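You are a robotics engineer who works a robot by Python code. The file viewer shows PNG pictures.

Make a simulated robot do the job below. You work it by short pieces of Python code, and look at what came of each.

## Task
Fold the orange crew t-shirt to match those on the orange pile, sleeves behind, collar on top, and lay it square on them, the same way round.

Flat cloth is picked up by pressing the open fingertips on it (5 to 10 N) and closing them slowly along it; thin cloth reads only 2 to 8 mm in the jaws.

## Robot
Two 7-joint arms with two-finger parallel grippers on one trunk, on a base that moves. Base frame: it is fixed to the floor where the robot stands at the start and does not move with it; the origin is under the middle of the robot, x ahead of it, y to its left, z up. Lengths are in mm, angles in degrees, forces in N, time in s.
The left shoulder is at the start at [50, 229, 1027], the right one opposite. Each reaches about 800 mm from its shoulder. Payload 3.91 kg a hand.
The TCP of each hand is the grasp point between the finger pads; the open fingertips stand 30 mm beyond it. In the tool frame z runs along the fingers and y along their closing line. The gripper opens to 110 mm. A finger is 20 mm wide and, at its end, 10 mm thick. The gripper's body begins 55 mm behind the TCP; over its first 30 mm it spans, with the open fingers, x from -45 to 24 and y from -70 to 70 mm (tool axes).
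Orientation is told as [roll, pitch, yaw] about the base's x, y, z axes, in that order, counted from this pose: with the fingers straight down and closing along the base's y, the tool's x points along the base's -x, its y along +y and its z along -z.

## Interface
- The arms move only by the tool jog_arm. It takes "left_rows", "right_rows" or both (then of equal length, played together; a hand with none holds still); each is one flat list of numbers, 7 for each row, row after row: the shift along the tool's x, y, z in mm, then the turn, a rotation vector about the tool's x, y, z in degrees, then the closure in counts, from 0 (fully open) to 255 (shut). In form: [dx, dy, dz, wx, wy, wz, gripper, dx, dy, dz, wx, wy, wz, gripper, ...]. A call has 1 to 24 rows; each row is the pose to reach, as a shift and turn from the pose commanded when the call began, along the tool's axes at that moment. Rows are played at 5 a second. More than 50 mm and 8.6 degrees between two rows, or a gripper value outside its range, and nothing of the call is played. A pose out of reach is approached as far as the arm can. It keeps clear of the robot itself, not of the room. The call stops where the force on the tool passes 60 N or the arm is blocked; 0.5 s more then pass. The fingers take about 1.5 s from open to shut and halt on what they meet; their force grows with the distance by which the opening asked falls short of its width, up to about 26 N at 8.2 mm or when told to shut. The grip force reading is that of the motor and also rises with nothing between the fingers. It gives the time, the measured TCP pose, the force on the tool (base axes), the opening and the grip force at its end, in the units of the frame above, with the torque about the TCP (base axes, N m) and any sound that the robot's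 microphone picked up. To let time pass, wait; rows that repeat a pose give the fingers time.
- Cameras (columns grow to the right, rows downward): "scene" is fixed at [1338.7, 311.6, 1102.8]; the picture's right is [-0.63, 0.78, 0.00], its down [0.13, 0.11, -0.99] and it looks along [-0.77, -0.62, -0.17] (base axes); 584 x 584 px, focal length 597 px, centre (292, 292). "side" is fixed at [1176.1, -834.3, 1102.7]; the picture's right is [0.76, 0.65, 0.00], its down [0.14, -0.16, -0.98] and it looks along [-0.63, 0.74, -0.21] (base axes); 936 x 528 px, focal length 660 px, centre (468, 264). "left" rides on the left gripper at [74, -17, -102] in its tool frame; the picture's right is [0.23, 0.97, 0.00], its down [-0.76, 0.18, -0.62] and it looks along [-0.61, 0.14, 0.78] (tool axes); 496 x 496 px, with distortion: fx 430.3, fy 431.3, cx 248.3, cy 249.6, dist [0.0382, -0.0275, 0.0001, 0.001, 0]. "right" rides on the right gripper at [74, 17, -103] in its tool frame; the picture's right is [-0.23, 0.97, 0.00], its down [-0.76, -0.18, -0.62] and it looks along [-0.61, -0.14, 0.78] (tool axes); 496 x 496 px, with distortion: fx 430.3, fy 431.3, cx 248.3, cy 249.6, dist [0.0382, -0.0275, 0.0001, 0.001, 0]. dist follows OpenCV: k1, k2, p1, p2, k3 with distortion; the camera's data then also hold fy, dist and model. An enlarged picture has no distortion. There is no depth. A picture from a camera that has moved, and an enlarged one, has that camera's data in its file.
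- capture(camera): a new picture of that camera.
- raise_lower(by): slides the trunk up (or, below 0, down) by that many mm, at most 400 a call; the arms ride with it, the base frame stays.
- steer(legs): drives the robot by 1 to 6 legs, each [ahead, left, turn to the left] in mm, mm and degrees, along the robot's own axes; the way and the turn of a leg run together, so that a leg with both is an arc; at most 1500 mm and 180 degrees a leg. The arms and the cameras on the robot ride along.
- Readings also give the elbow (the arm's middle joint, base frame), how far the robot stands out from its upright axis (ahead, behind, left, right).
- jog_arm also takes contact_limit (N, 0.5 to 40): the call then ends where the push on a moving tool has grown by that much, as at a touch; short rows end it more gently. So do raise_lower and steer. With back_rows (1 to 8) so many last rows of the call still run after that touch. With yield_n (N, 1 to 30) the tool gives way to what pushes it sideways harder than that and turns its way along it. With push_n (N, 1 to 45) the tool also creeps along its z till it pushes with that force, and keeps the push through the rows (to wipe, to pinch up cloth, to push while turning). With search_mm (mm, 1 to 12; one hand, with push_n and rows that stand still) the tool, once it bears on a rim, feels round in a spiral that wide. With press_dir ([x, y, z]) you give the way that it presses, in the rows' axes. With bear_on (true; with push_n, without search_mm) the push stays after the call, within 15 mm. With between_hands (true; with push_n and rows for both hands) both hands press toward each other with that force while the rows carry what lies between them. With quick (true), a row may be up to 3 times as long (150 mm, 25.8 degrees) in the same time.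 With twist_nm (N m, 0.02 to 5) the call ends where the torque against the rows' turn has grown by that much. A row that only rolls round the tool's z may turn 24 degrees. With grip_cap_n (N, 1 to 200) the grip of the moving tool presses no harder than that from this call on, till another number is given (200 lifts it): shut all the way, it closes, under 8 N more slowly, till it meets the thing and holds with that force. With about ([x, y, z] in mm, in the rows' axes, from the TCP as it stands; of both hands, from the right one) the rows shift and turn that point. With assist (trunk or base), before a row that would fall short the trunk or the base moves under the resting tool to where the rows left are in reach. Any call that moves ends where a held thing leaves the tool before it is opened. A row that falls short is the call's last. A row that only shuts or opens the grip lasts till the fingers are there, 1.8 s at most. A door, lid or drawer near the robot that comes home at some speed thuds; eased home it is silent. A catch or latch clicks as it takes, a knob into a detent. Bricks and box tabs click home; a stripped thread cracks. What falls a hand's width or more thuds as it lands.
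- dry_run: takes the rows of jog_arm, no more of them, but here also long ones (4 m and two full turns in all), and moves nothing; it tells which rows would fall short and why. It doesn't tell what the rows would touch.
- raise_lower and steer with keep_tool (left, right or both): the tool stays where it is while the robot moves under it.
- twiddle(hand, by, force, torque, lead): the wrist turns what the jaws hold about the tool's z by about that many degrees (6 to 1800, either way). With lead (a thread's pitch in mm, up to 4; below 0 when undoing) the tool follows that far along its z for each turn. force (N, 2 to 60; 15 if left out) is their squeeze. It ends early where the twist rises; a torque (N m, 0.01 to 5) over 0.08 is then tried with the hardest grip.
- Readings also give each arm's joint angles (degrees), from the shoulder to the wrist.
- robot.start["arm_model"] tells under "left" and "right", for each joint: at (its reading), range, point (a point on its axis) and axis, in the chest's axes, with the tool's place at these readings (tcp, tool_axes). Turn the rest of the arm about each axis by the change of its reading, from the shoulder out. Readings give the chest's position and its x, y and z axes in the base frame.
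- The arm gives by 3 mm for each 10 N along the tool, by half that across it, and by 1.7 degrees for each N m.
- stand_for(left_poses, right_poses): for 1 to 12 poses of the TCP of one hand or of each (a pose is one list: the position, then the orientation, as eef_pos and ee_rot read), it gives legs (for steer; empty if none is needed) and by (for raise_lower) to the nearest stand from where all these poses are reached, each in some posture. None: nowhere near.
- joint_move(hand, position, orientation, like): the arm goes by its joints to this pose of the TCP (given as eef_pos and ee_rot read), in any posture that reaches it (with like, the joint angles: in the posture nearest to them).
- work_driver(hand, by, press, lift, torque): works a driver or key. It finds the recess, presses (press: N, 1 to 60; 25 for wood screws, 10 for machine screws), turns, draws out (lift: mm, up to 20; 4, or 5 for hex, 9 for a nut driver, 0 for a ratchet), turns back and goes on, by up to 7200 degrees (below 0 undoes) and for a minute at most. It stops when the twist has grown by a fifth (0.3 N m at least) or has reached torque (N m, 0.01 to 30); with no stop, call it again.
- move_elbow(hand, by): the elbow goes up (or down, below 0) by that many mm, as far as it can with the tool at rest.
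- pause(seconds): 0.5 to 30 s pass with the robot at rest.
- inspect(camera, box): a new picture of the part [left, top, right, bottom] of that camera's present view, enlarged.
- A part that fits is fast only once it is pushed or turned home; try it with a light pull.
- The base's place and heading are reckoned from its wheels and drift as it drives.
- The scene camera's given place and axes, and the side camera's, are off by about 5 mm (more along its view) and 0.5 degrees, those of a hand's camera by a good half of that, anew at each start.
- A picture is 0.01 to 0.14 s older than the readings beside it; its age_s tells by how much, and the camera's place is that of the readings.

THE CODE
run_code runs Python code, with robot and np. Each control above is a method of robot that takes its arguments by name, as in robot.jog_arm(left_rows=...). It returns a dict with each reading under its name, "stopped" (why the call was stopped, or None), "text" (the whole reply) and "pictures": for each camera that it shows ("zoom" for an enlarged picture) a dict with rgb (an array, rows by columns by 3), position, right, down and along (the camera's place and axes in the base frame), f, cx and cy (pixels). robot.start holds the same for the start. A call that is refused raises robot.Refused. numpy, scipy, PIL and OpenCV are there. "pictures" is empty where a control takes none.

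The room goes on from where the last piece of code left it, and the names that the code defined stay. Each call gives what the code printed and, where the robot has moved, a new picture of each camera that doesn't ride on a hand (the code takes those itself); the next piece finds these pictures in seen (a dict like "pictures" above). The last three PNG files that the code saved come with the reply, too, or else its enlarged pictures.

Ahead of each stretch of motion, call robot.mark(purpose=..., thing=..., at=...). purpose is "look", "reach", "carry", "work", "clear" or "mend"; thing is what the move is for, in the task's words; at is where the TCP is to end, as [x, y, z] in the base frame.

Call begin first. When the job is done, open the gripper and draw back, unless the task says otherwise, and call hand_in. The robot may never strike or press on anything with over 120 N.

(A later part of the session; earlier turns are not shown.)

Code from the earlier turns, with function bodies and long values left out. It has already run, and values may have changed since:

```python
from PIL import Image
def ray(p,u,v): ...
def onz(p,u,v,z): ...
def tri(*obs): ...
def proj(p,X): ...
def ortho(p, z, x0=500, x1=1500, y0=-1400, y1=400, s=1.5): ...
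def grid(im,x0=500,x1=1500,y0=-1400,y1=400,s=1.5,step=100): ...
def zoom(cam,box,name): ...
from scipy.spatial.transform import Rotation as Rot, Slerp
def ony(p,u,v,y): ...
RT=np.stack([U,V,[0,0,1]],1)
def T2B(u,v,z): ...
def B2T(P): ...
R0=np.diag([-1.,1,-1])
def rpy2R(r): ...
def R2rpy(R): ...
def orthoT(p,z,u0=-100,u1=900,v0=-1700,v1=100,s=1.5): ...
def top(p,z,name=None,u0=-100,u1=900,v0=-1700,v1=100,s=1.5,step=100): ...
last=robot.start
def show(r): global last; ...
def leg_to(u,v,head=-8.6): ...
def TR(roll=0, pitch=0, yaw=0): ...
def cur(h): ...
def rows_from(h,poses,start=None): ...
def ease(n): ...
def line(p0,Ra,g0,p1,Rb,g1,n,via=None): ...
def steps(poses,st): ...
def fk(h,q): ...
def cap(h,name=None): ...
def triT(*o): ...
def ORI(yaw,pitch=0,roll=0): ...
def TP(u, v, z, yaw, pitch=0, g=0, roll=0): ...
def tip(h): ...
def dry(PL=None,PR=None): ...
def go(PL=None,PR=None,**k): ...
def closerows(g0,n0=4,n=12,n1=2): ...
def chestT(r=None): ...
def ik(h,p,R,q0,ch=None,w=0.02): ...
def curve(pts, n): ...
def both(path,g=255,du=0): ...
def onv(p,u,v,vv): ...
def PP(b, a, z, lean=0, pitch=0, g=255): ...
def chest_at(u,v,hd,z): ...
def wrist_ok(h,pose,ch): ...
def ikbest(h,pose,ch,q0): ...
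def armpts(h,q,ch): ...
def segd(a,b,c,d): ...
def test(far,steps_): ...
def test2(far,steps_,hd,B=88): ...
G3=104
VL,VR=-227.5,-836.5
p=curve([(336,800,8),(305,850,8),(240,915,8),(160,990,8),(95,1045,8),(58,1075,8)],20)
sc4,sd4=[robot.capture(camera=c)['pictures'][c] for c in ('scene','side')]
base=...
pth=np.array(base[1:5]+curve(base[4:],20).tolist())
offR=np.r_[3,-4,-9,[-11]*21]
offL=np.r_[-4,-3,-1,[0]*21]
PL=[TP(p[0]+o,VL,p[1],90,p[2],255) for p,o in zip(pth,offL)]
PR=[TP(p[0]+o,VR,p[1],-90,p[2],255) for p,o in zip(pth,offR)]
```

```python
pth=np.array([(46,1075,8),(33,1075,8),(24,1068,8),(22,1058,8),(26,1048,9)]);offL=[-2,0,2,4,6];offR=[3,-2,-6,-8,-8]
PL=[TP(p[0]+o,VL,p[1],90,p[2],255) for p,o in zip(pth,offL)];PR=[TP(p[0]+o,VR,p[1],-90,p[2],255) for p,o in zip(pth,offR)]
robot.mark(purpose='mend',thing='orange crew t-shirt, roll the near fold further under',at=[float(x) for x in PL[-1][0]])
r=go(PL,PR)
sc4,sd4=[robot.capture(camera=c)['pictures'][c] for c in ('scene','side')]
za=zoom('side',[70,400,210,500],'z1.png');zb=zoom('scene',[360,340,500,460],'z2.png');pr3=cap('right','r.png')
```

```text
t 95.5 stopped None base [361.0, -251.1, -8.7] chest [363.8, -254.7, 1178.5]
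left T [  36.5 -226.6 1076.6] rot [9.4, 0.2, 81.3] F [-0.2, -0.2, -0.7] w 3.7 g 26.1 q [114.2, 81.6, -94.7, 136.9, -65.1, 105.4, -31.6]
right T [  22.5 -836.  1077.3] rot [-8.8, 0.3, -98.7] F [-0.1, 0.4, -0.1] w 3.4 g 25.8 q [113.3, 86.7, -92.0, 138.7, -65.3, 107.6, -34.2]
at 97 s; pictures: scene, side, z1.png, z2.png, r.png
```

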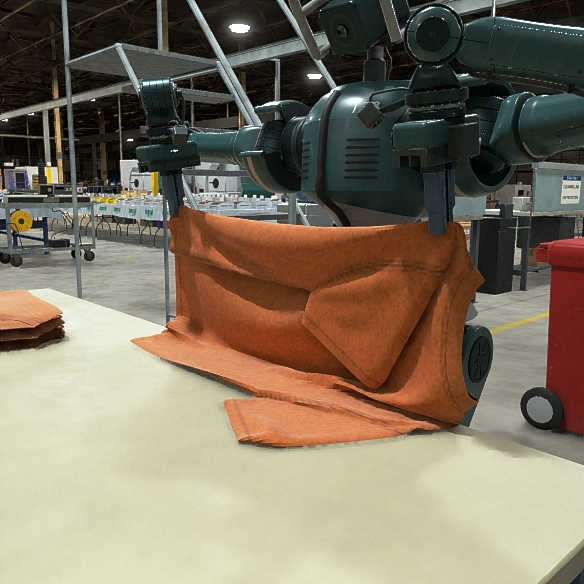

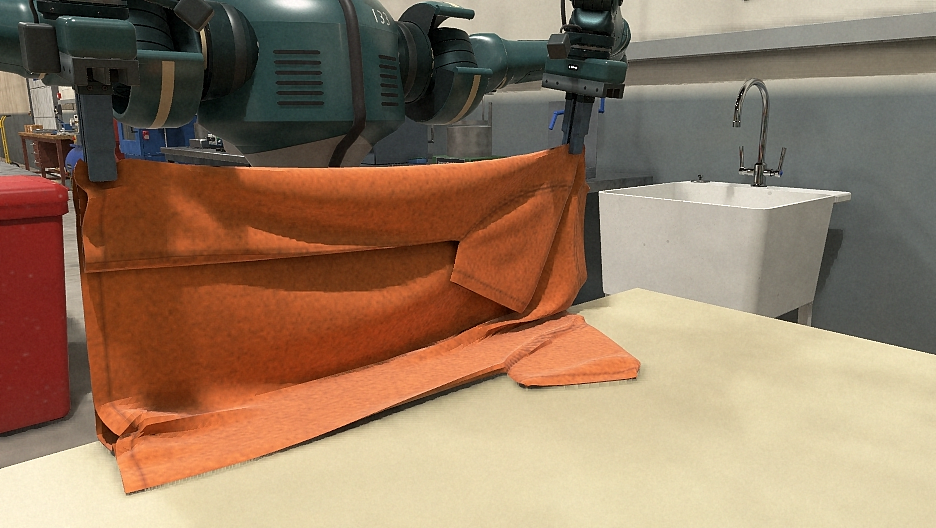

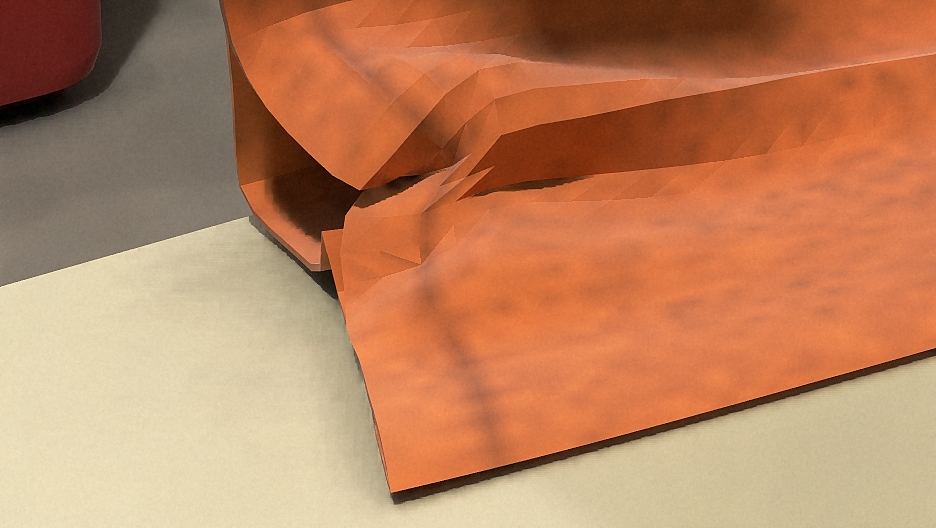

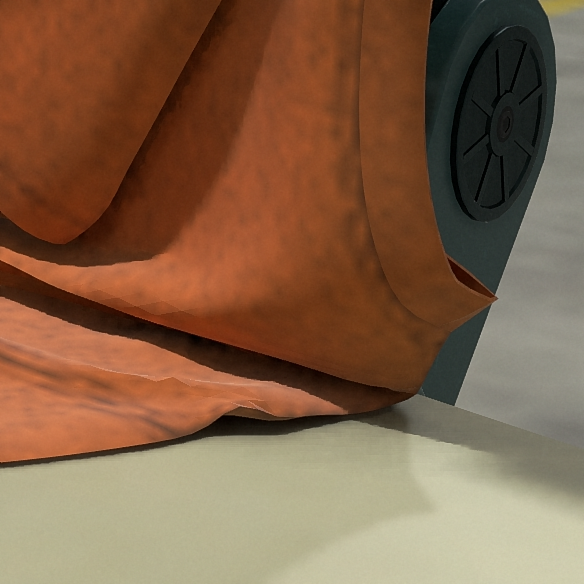

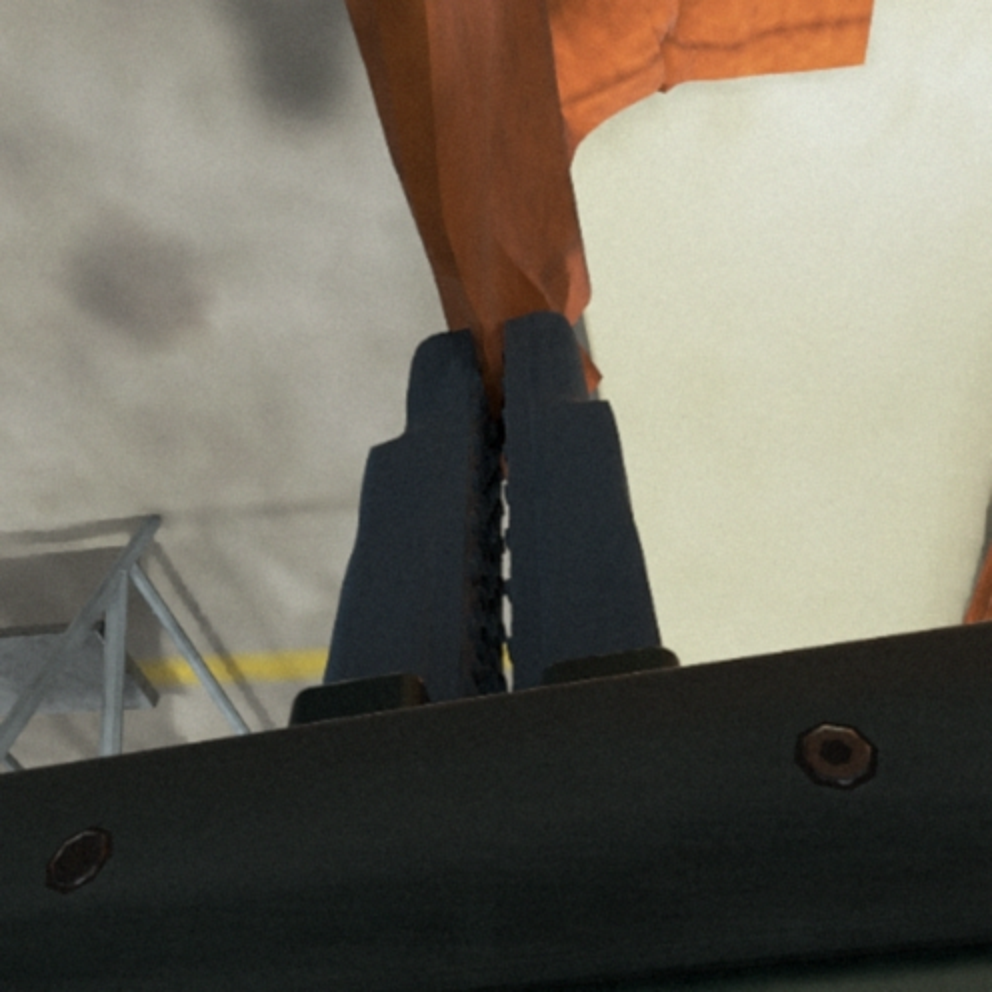

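```python
pth=curve([(32,1047,9),(50,1034,10),(92,1000,12),(161,935,15),(230,868,18),(293,812,18)],20)
offR=np.linspace(-14,-16,20)
PL=[TP(p[0],VL,p[1],90,p[2],255) for p in pth];PR=[TP(p[0]+o,VR,p[1],-90,p[2],255) for p,o in zip(pth,offR)]
d=dry(PL,PR);print(d)
if 'short' not in d:
    robot.mark(purpose='mend',thing='orange crew t-shirt, lay the far fold again at the width of the pile',at=[float(x) for x in PL[-1][0]])
    r=go(PL,PR)
    sd5=robot.capture(camera='side')['pictures']['side'];sc5=robot.capture(camera='scene')['pictures']['scene']
    Image.fromarray(np.vstack([top(p,820,None,u0=-50,u1=400,v0=-950,v1=-100,s=.8,step=50) for p in (sd5,sc5)])).save('a.png')
    za=zoom('side',[70,400,210,500],'z1.png')
```

```text
every row is in reach
t 101.5 stopped None base [361.0, -251.1, -8.7] chest [363.9, -254.6, 1176.4]
left T [ 303.5 -226.7  842.5] rot [17.8, -0.1, 81.6] F [-0.5, -0.6, -0.2] w 3.7 g 26.1 q [81.6, 33.7, -106.5, 56.1, -77.2, 85.1, -69.0]
right T [ 286.4 -836.4  840.7] rot [-17.9, -0.1, -98.4] F [-0.2, 0.8, 0.3] w 3.4 g 25.9 q [82.2, 37.9, -107.7, 61.6, -77.7, 83.9, -68.4]
at 102 s; pictures: scene, side, a.png, z1.png
```

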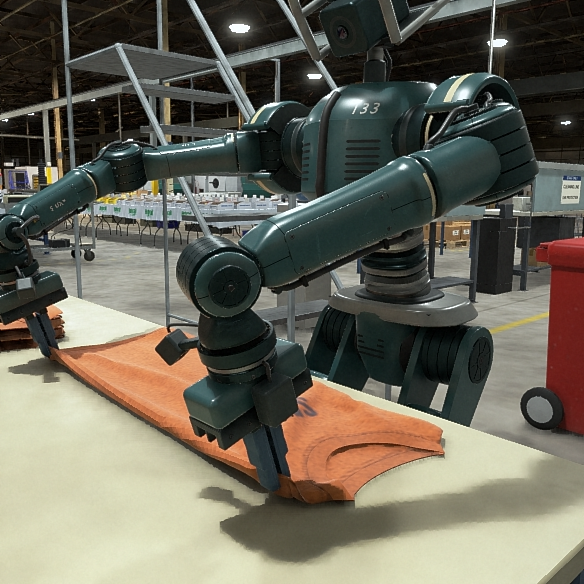

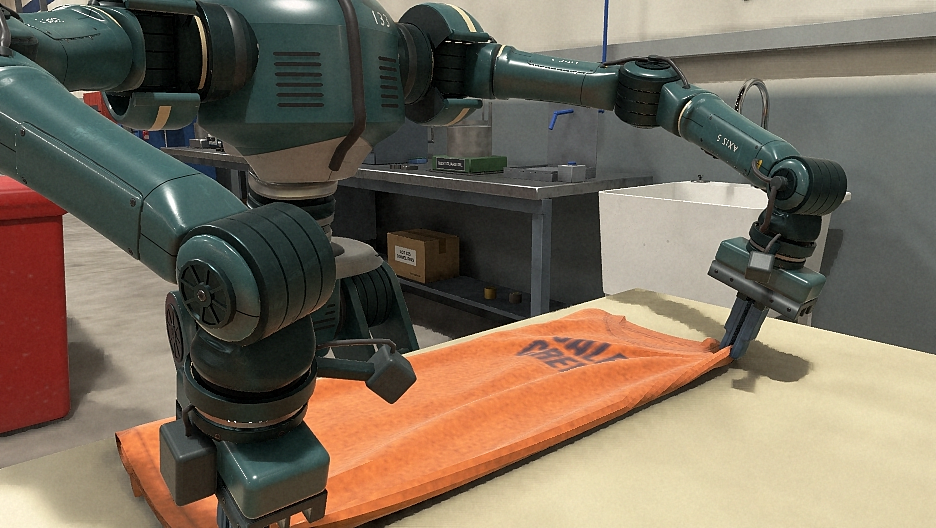

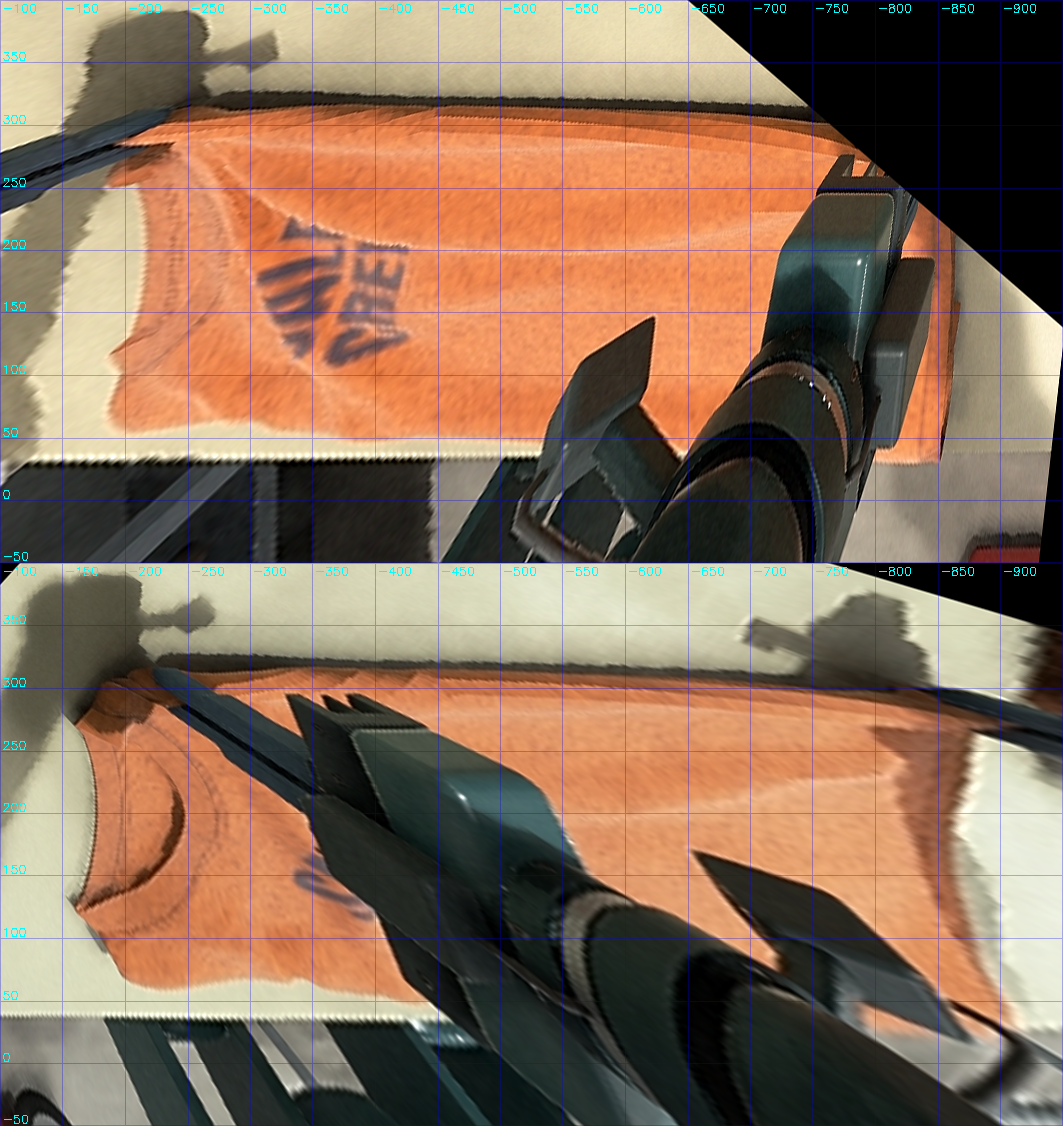

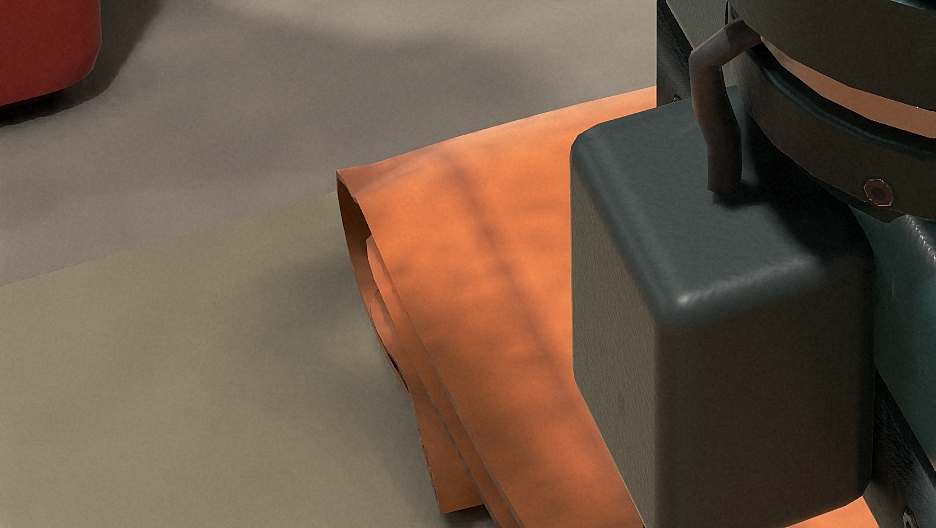

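```python
path=[(300,814,17),(308,816,15),(316,820,12),(319,836,8),(313,864,4),(295,900,1),(266,935,0),(232,962,0),(202,980,0),(184,988,0),(178,990,0)]
gs=[220,185,150,135,125,115,G3,G3,G3,G3,G3]
PL,PR=both(path,gs,du=0);PR=[TP(p[0]-16,VR,p[1],-90,p[2],g) for p,g in zip(path,gs)]
d=dry(PL,PR);print(d,steps(PL,cur('left')))
if 'short' not in d:
    robot.mark(purpose='clear',thing='orange crew t-shirt, far fold',at=[float(x) for x in PL[-1][0]])
    r=go(PL,PR)
    pl5=cap('left');pr5=cap('right')
    a=top(pl5,810,None,u0=-20,u1=380,v0=-350,v1=-100,s=.45,step=20);b=top(pr5,810,None,u0=-20,u1=380,v0=-950,v1=-700,s=.45,step=20)
    Image.fromarray(np.hstack([a,b])).save('b.png')
    sd5=robot.capture(camera='side')['pictures']['side'];sc5=robot.capture(camera='scene')['pictures']['scene']
    Image.fromarray(np.vstack([top(p,820,None,u0=-50,u1=400,v0=-950,v1=-100,s=.8,step=50) for p in (sd5,sc5)])).save('a.png')
    zoom('scene',[200,350,460,530],'z1.png')
```

```text
every row is in reach (np.float64(45.79258865898432), np.float64(4.000000000000001))
t 104.4 stopped None base [361.0, -251.1, -8.7] chest [363.8, -254.6, 1176.9]
left T [ 177.6 -227.6 1020.1] rot [-0.2, 0.0, 81.5] F [-0.1, -0.2, -0.2] w 65.3 g 0.2 q [106.6, 67.3, -103.1, 116.5, -83.4, 89.1, -41.4]
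right T [ 162.5 -836.  1020.6] rot [-0.1, 0.0, -98.6] F [0.1, -0.2, 0.1] w 64.9 g 0.0 q [109.5, 71.3, -105.7, 118.7, -83.2, 89.6, -43.5]
at 104 s; pictures: scene, side, b.png, a.png, z1.png
```

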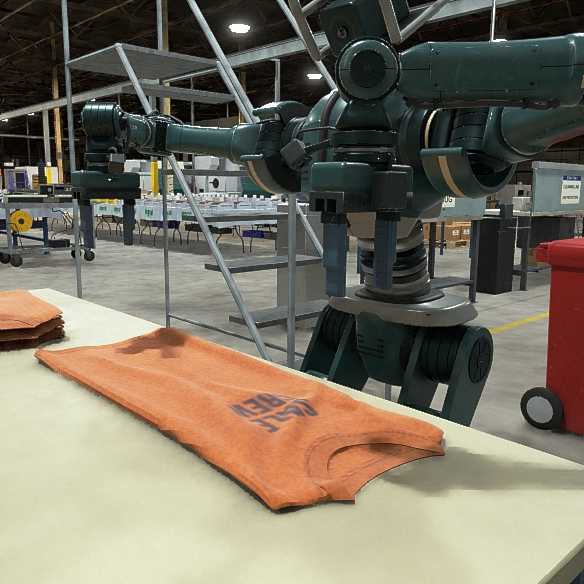

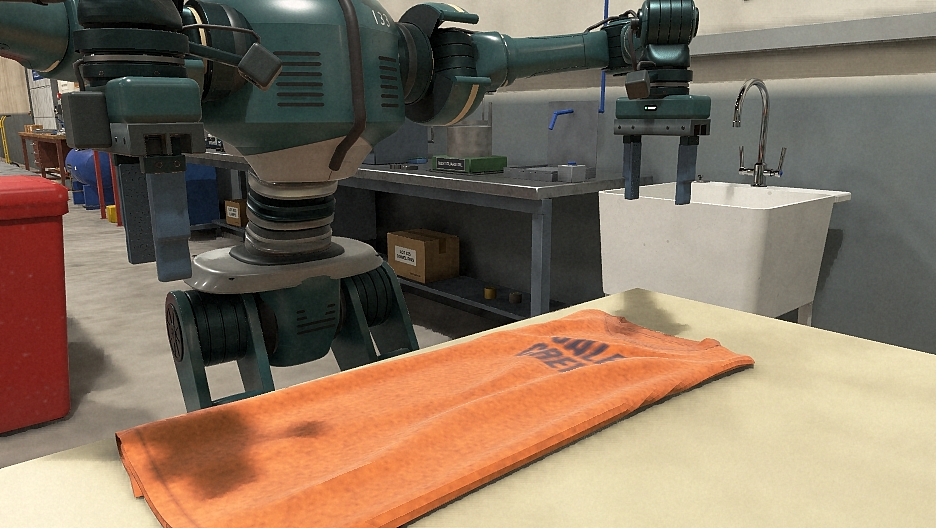

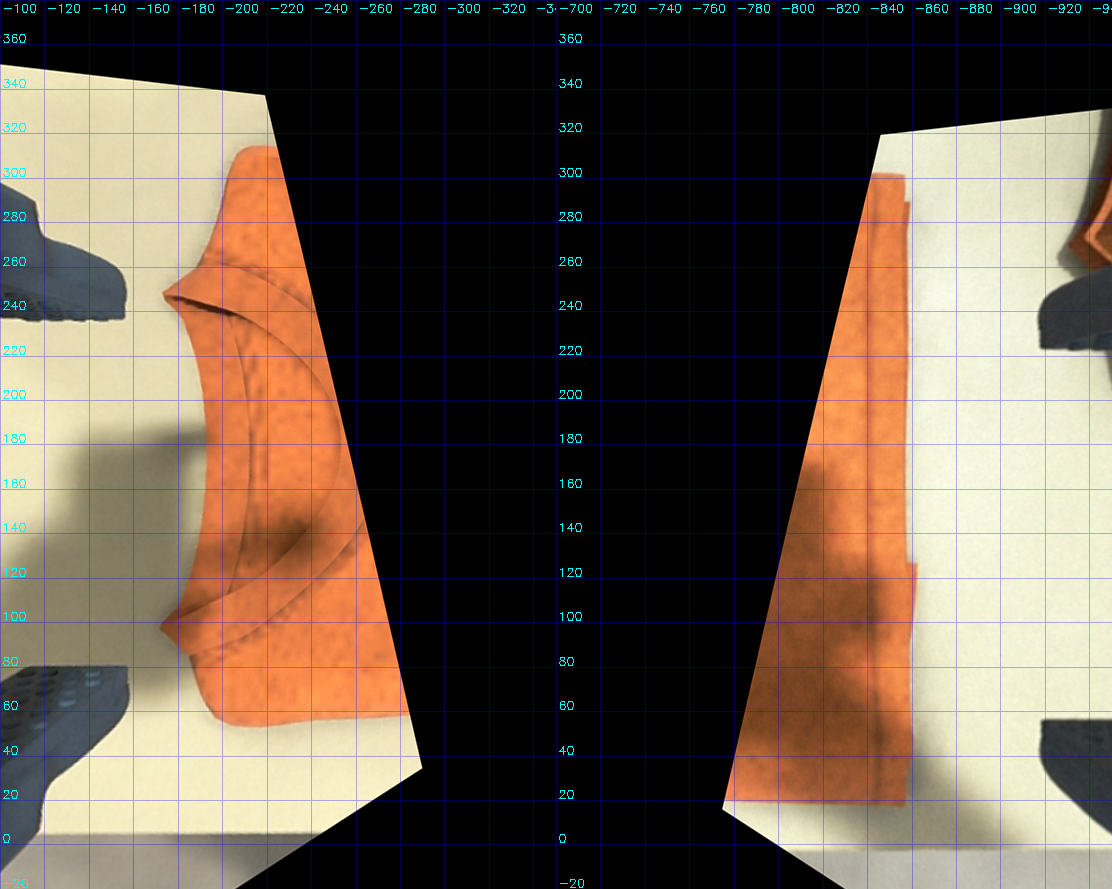

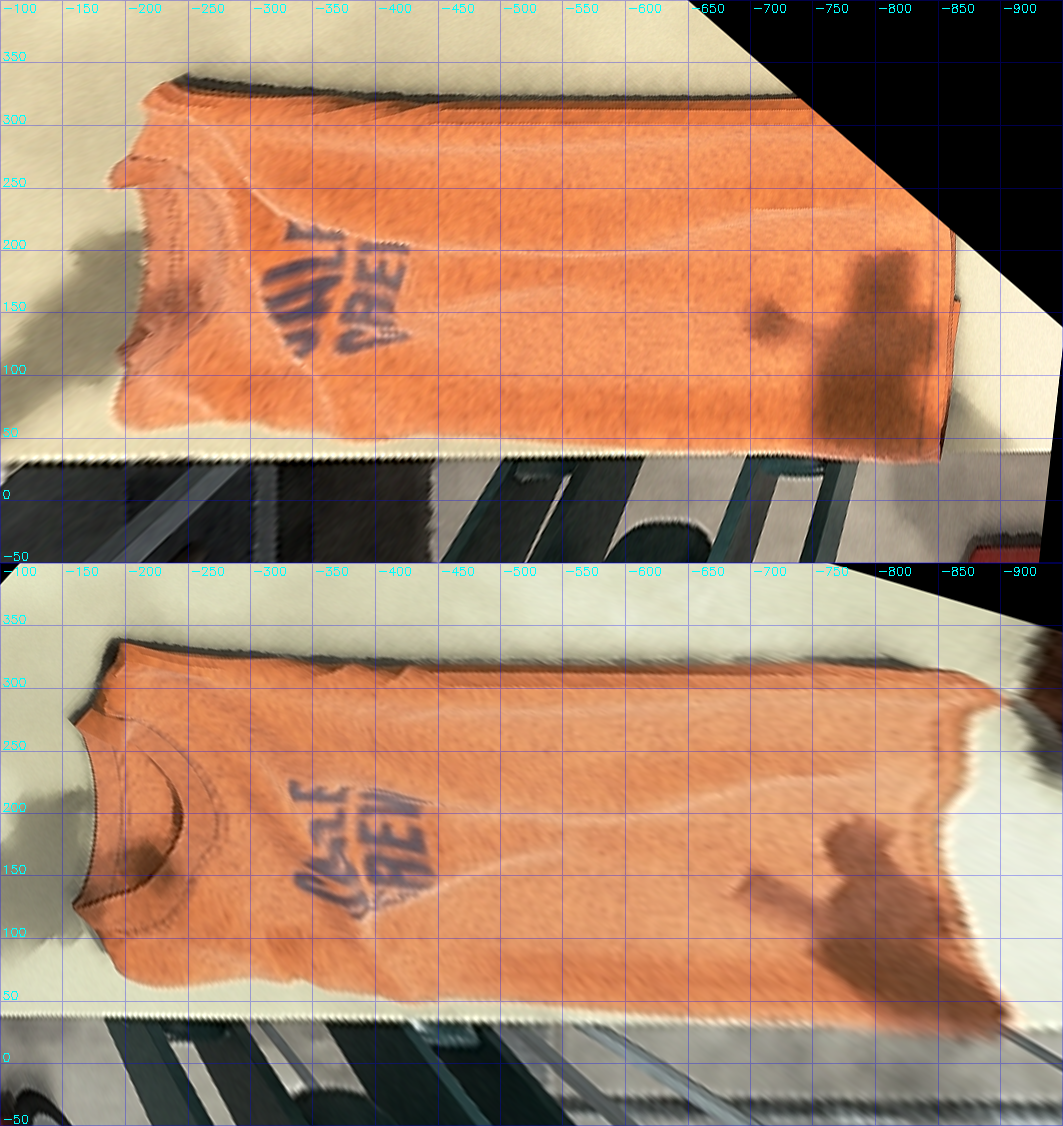

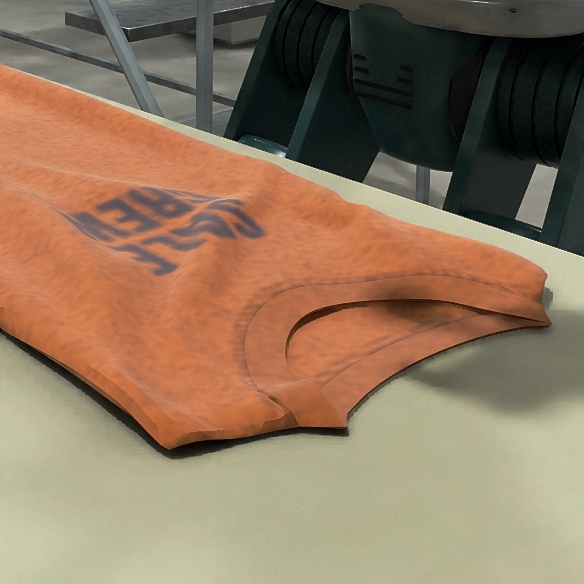

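```python
G5=120
pl=TP(80,-527,875,-2);pr=TP(263,-533,875,-2)
PL=line(*cur('left'),G3,pl[0],pl[1],G5,15,via=TP(85,-420,970,0)[0]);PR=line(*cur('right'),G3,pr[0],pr[1],G5,15,via=TP(270,-650,980,0)[0])
print(steps(PL,cur('left')),steps(PR,cur('right')));d=dry(PL,PR);print(d)
if 'short' not in d:
    robot.mark(purpose='reach',thing='orange crew t-shirt, half-fold line at both sides',at=[float(x) for x in TP(263,-533,803,-2)[0]])
    r=go(PL,PR)
    pl6=cap('left','l.png');pr6=cap('right','r.png')
    Image.fromarray(np.hstack([top(p,812,None,u0=0,u1=400,v0=-680,v1=-380,s=.55,step=20) for p in (pl6,pr6)])).save('b.png')
```

```text
(np.float64(28.886214779011436), np.float64(7.668191786167111)) (np.float64(28.982161179524468), np.float64(7.326818576761369))
every row is in reach
t 107.9 stopped None base [361.0, -251.1, -8.7] chest [363.8, -254.6, 1176.8]
left T [  78.9 -526.3  904.5] rot [0.1, 0.2, -10.5] F [0.3, 0.1, -0.5] w 59.2 g 0.1 q [91.6, 12.9, -107.5, 117.5, -96.4, 74.2, -76.7]
right T [ 262.  -533.5  904. ] rot [-0.2, 0.2, -10.7] F [0.3, -0.1, 0.1] w 59.2 g 0.0 q [88.8, 11.6, -103.7, 80.0, -88.5, 76.4, -109.7]
at 108 s; pictures: scene, side, l.png, r.png, b.png
```

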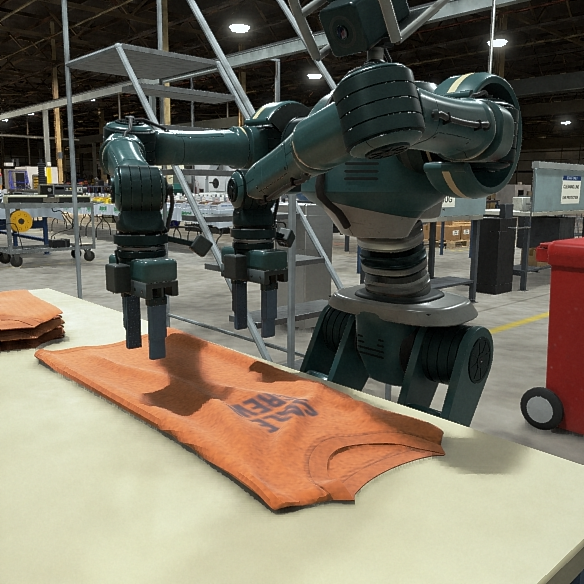

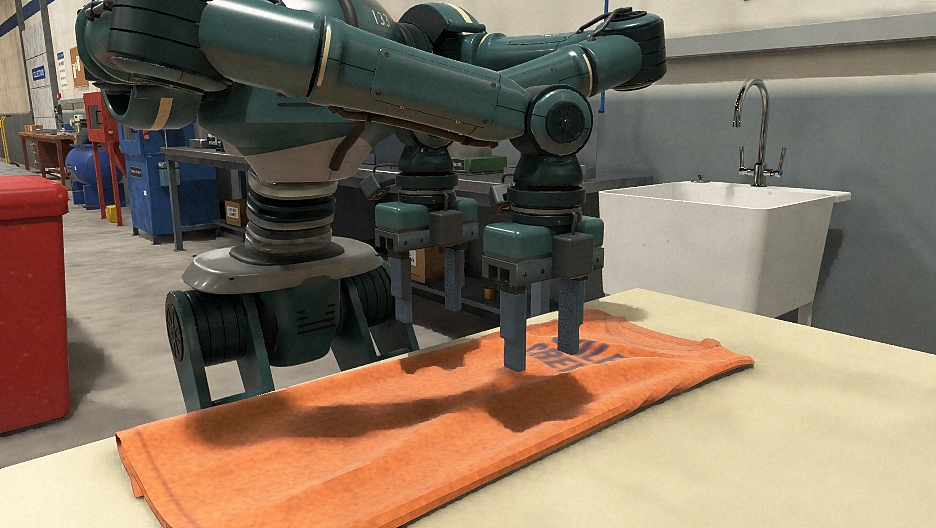

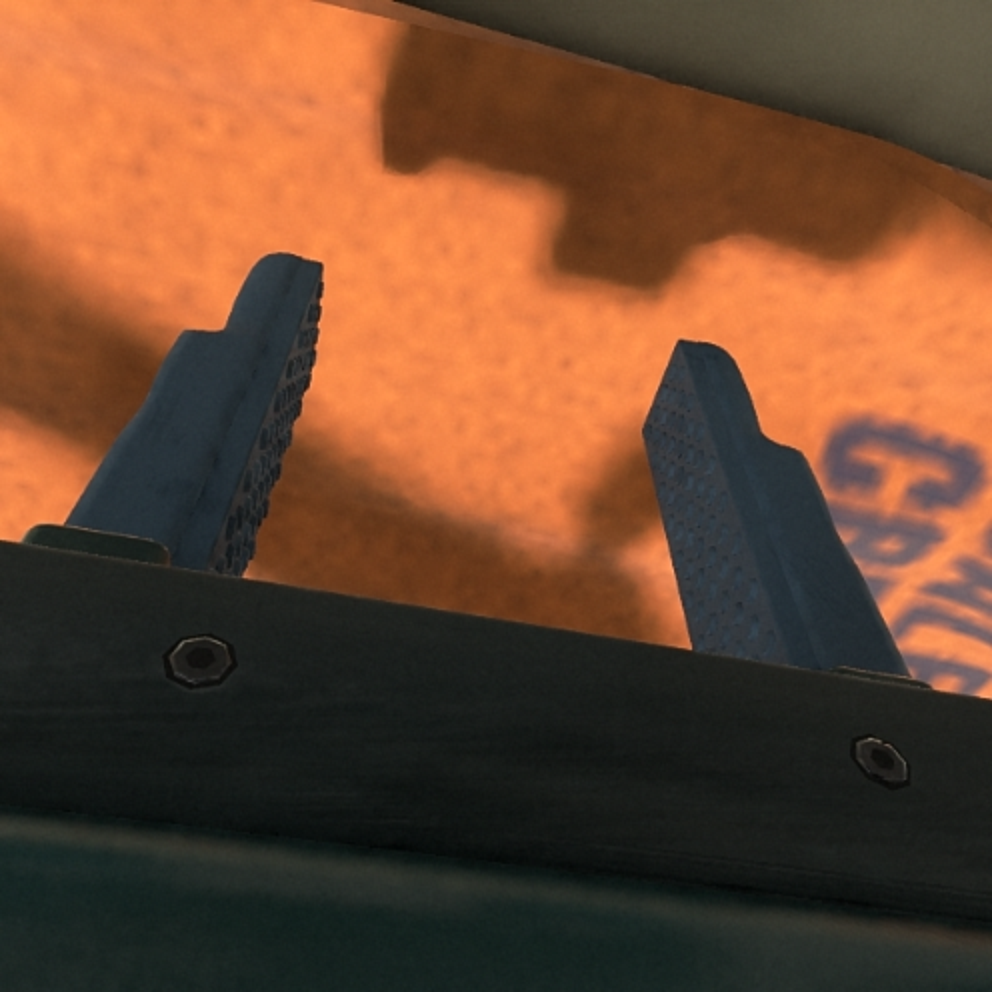

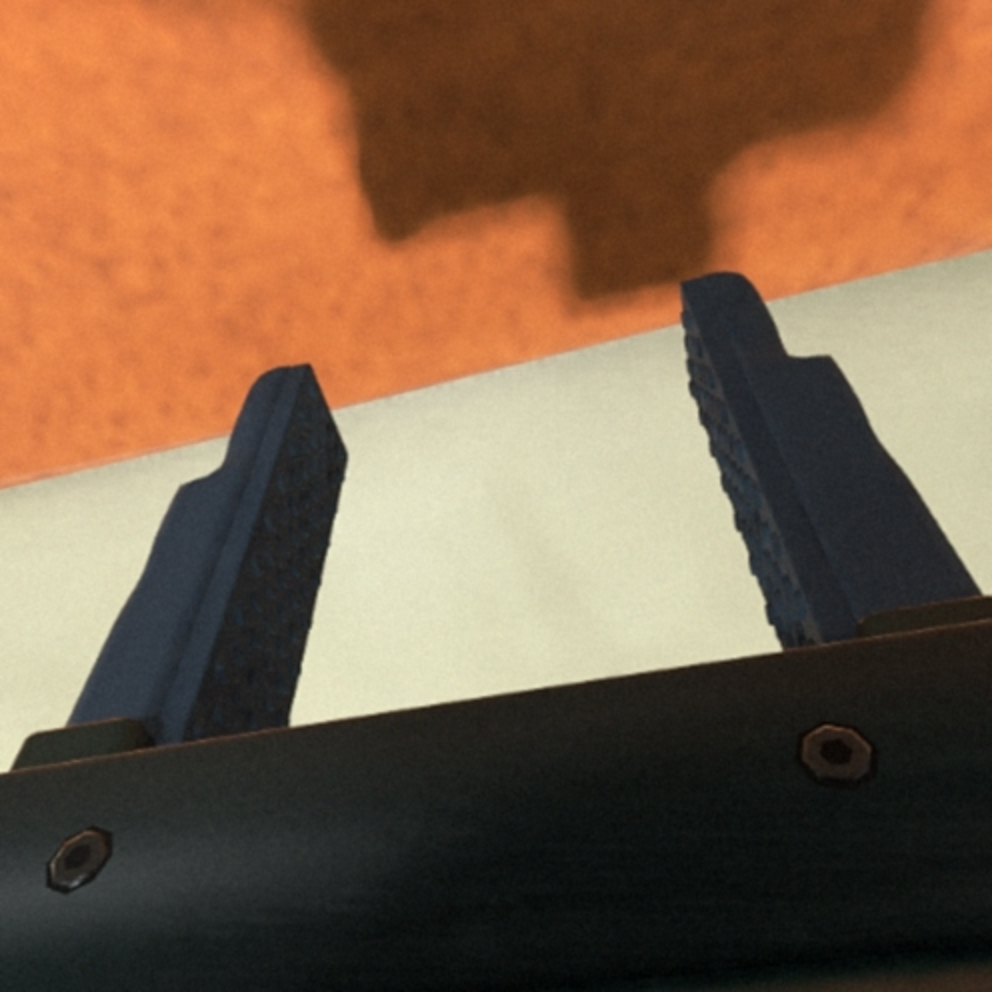

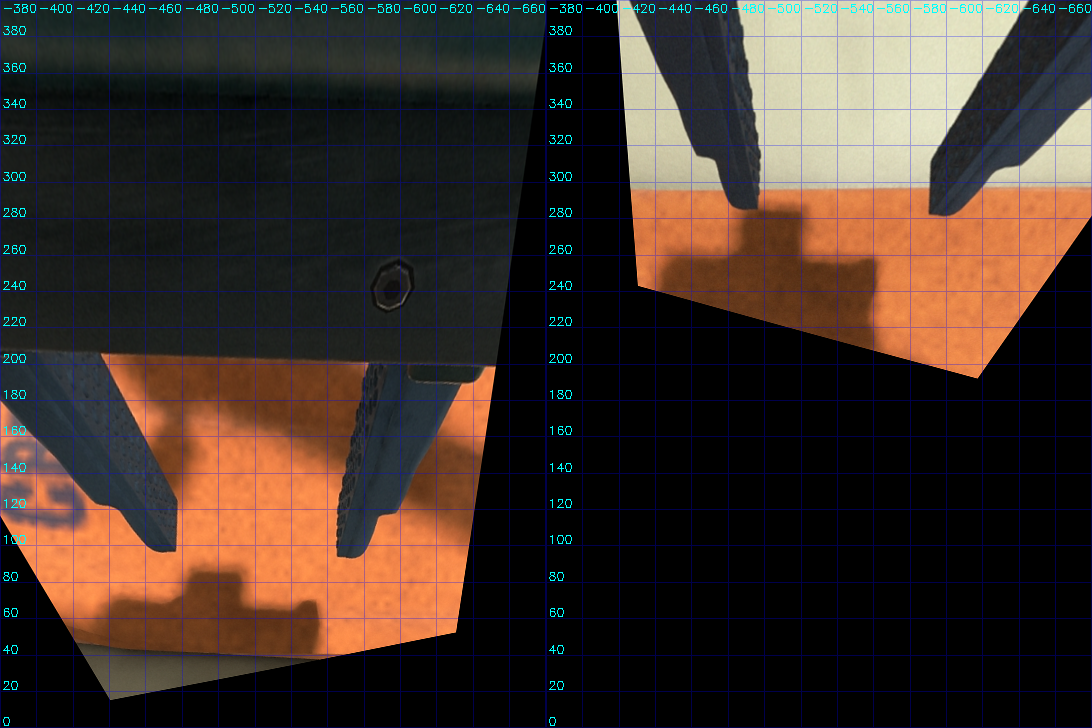

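```python
pl=TP(80,-527,809,-2);pr=TP(257,-533,809,-2)
go(line(*cur('left'),G5,pl[0],pl[1],G5,4),line(*cur('right'),G5,pr[0],pr[1],G5,4))
r=robot.jog_arm(left_rows=[0,0,0,0,0,0,G5]*6,right_rows=[0,0,0,0,0,0,G5]*6,push_n=8);show(r);print(tip('left'),tip('right'))
if min(r['left_force'][2],r['right_force'][2])>5:
    robot.mark(purpose='work',thing='orange crew t-shirt, pinch the half-fold line',at=[float(x) for x in last['right_eef_pos']])
    r=robot.jog_arm(left_rows=closerows(G5,0,10,1),right_rows=closerows(G5,0,10,1),push_n=8);show(r);print(tip('left'),tip('right'))
else: print(r['text'])
pl3=cap('left','l.png');pr3=cap('right','r.png');zoom('side',[400,340,680,500],'z1.png');
```

```text
t 109.3 stopped None base [361.0, -251.1, -8.7] chest [363.8, -254.6, 1176.8]
left T [  80.3 -527.2  839.3] rot [0.0, 0.1, -10.8] F [-0.1, -0.6, -0.1] w 59.2 g 0.1 q [84.6, 11.1, -113.8, 112.4, -105.1, 69.4, -77.0]
right T [ 257.8 -532.8  838.7] rot [0.2, 0.1, -10.3] F [0.0, -0.1, 0.2] w 56.1 g 0.0 q [82.3, 10.1, -106.9, 76.6, -93.3, 70.4, -110.2]
t 110.7 stopped None base [361.0, -251.1, -8.7] chest [363.0, -254.4, 1176.8]
left T [  80.1 -527.5  833.3] rot [0.0, -0.1, -10.8] F [0.7, 0.5, 8.6] w 57.8 g 0.0 q [83.8, 10.9, -114.3, 111.8, -106.0, 69.0, -77.0]
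right T [ 258.  -531.8  833.2] rot [0.2, -0.3, -10.2] F [0.0, 0.7, 8.2] w 57.5 g 0.1 q [81.7, 9.7, -107.2, 76.0, -93.9, 69.7, -110.2]
[  80.1 -527.5  803.3] [ 258.2 -531.7  803.2]
t 119.8 stopped None base [361.0, -251.1, -8.7] chest [363.0, -254.6, 1176.7]
left T [  79.9 -527.9  834. ] rot [-0.4, -0.1, -10.8] F [0.2, -1.2, 7.1] w 8.8 g 9.0 q [83.8, 11.2, -114.2, 112.1, -106.2, 68.7, -77.0]
right T [ 258.2 -531.9  833.6] rot [0.5, -0.2, -10.6] F [0.0, 0.8, 7.7] w 7.5 g 8.0 q [81.6, 9.9, -107.0, 76.0, -93.8, 69.7, -110.1]
[  80.  -528.1  804. ] [ 258.3 -531.6  803.6]
at 120 s; pictures: scene, side, l.png, r.png, z1.png
```

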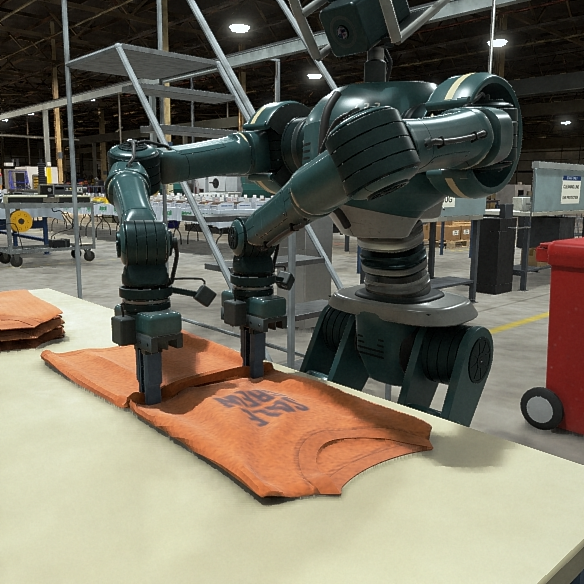

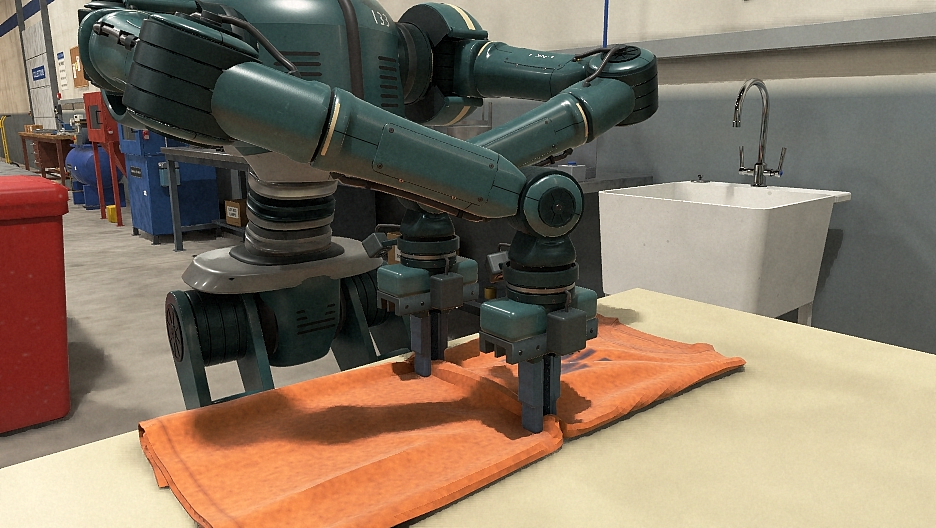

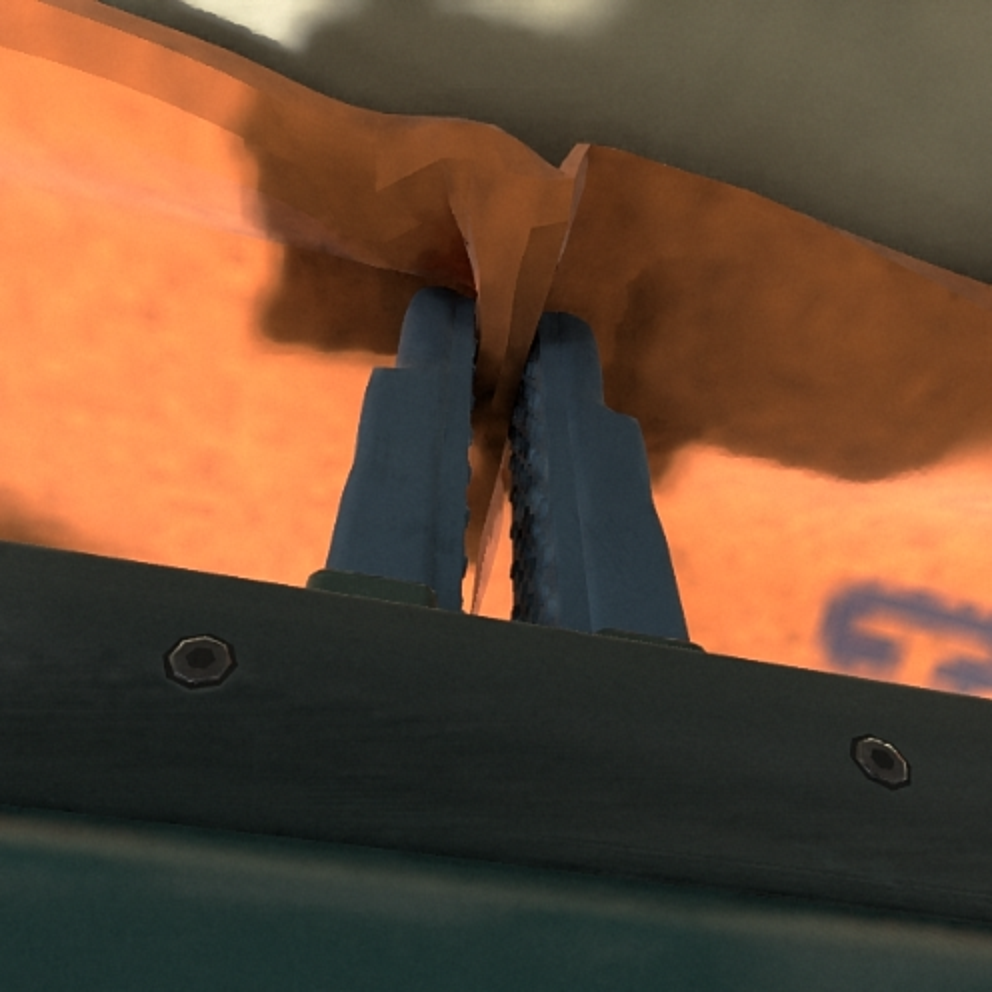

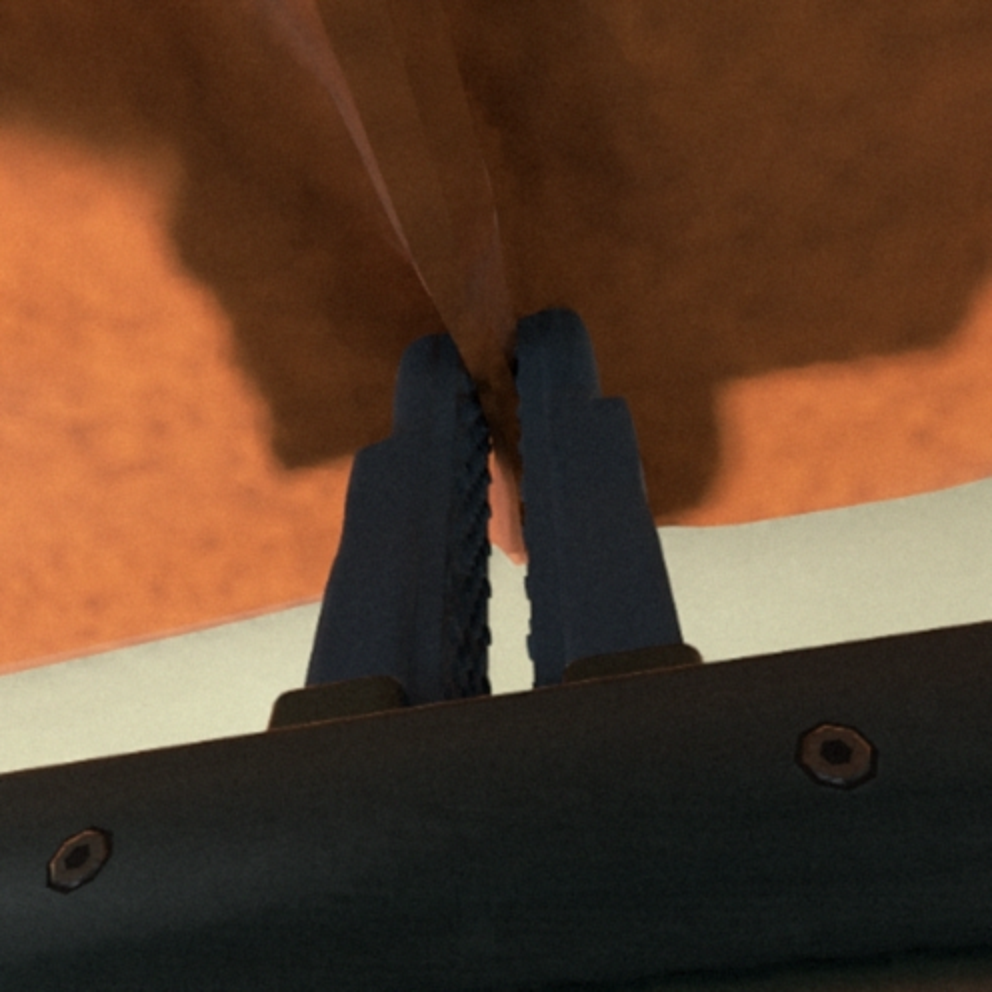

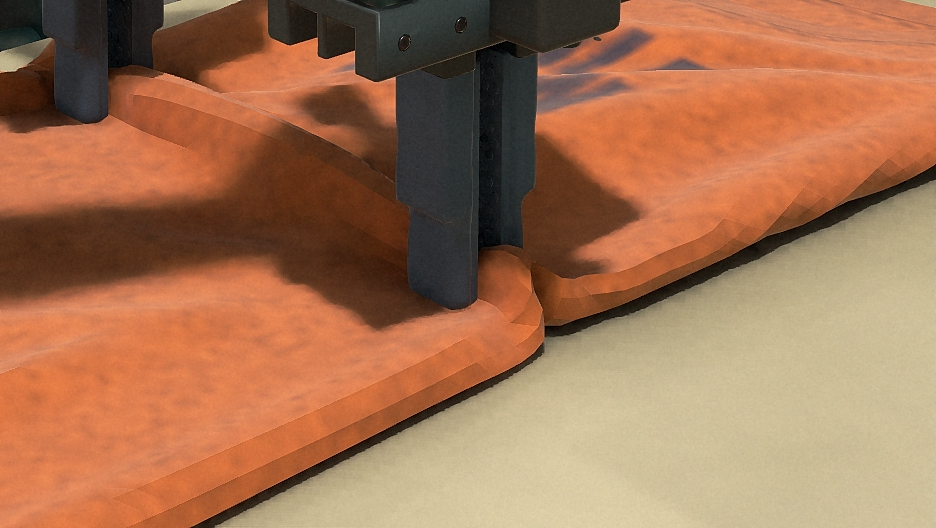

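```python
def pair(u,v,z,yaw=-2,lean=0,g=255,B=89.2):
    a=np.radians(yaw);d=np.array([np.cos(a),np.sin(a)])*B
    R=RT@Rot.from_euler('z',yaw,degrees=True).as_matrix()@Rot.from_euler('x',lean,degrees=True).as_matrix()@R0
    return (T2B(u-d[0],v-d[1],z)-30*R[:,2],R,g),(T2B(u+d[0],v+d[1],z)-30*R[:,2],R,g)
def pairs(L,**k):
    P=[pair(*x,**k) for x in L];return [p[0] for p in P],[p[1] for p in P]
s=ease(8)
PL,PR=pairs([(169+8*t*t,-530,803+150*t) for t in s]);d=dry(PL,PR);print(d)
if 'short' not in d:
    robot.mark(purpose='work',thing='orange crew t-shirt, lift by the half-fold line',at=[float(x) for x in PR[-1][0]])
    r=go(PL,PR)
    zoom('side',[330,250,730,500],'z1.png');zoom('scene',[40,230,380,520],'z2.png')
```

```text
every row is in reach
t 122.0 stopped None base [361.0, -251.1, -8.7] chest [364.1, -254.8, 1176.7]
left T [  88.  -527.3  979.7] rot [0.2, 0.0, -10.8] F [0.2, -0.3, -0.8] w 8.5 g 8.1 q [98.2, 14.9, -98.5, 118.1, -86.0, 80.9, -79.8]
right T [ 266.  -533.3  978.6] rot [-0.3, 0.2, -10.6] F [0.0, -0.1, -0.4] w 7.1 g 8.6 q [95.1, 12.5, -98.5, 81.1, -83.9, 83.8, -110.2]
at 122 s; pictures: scene, side, z1.png, z2.png
```

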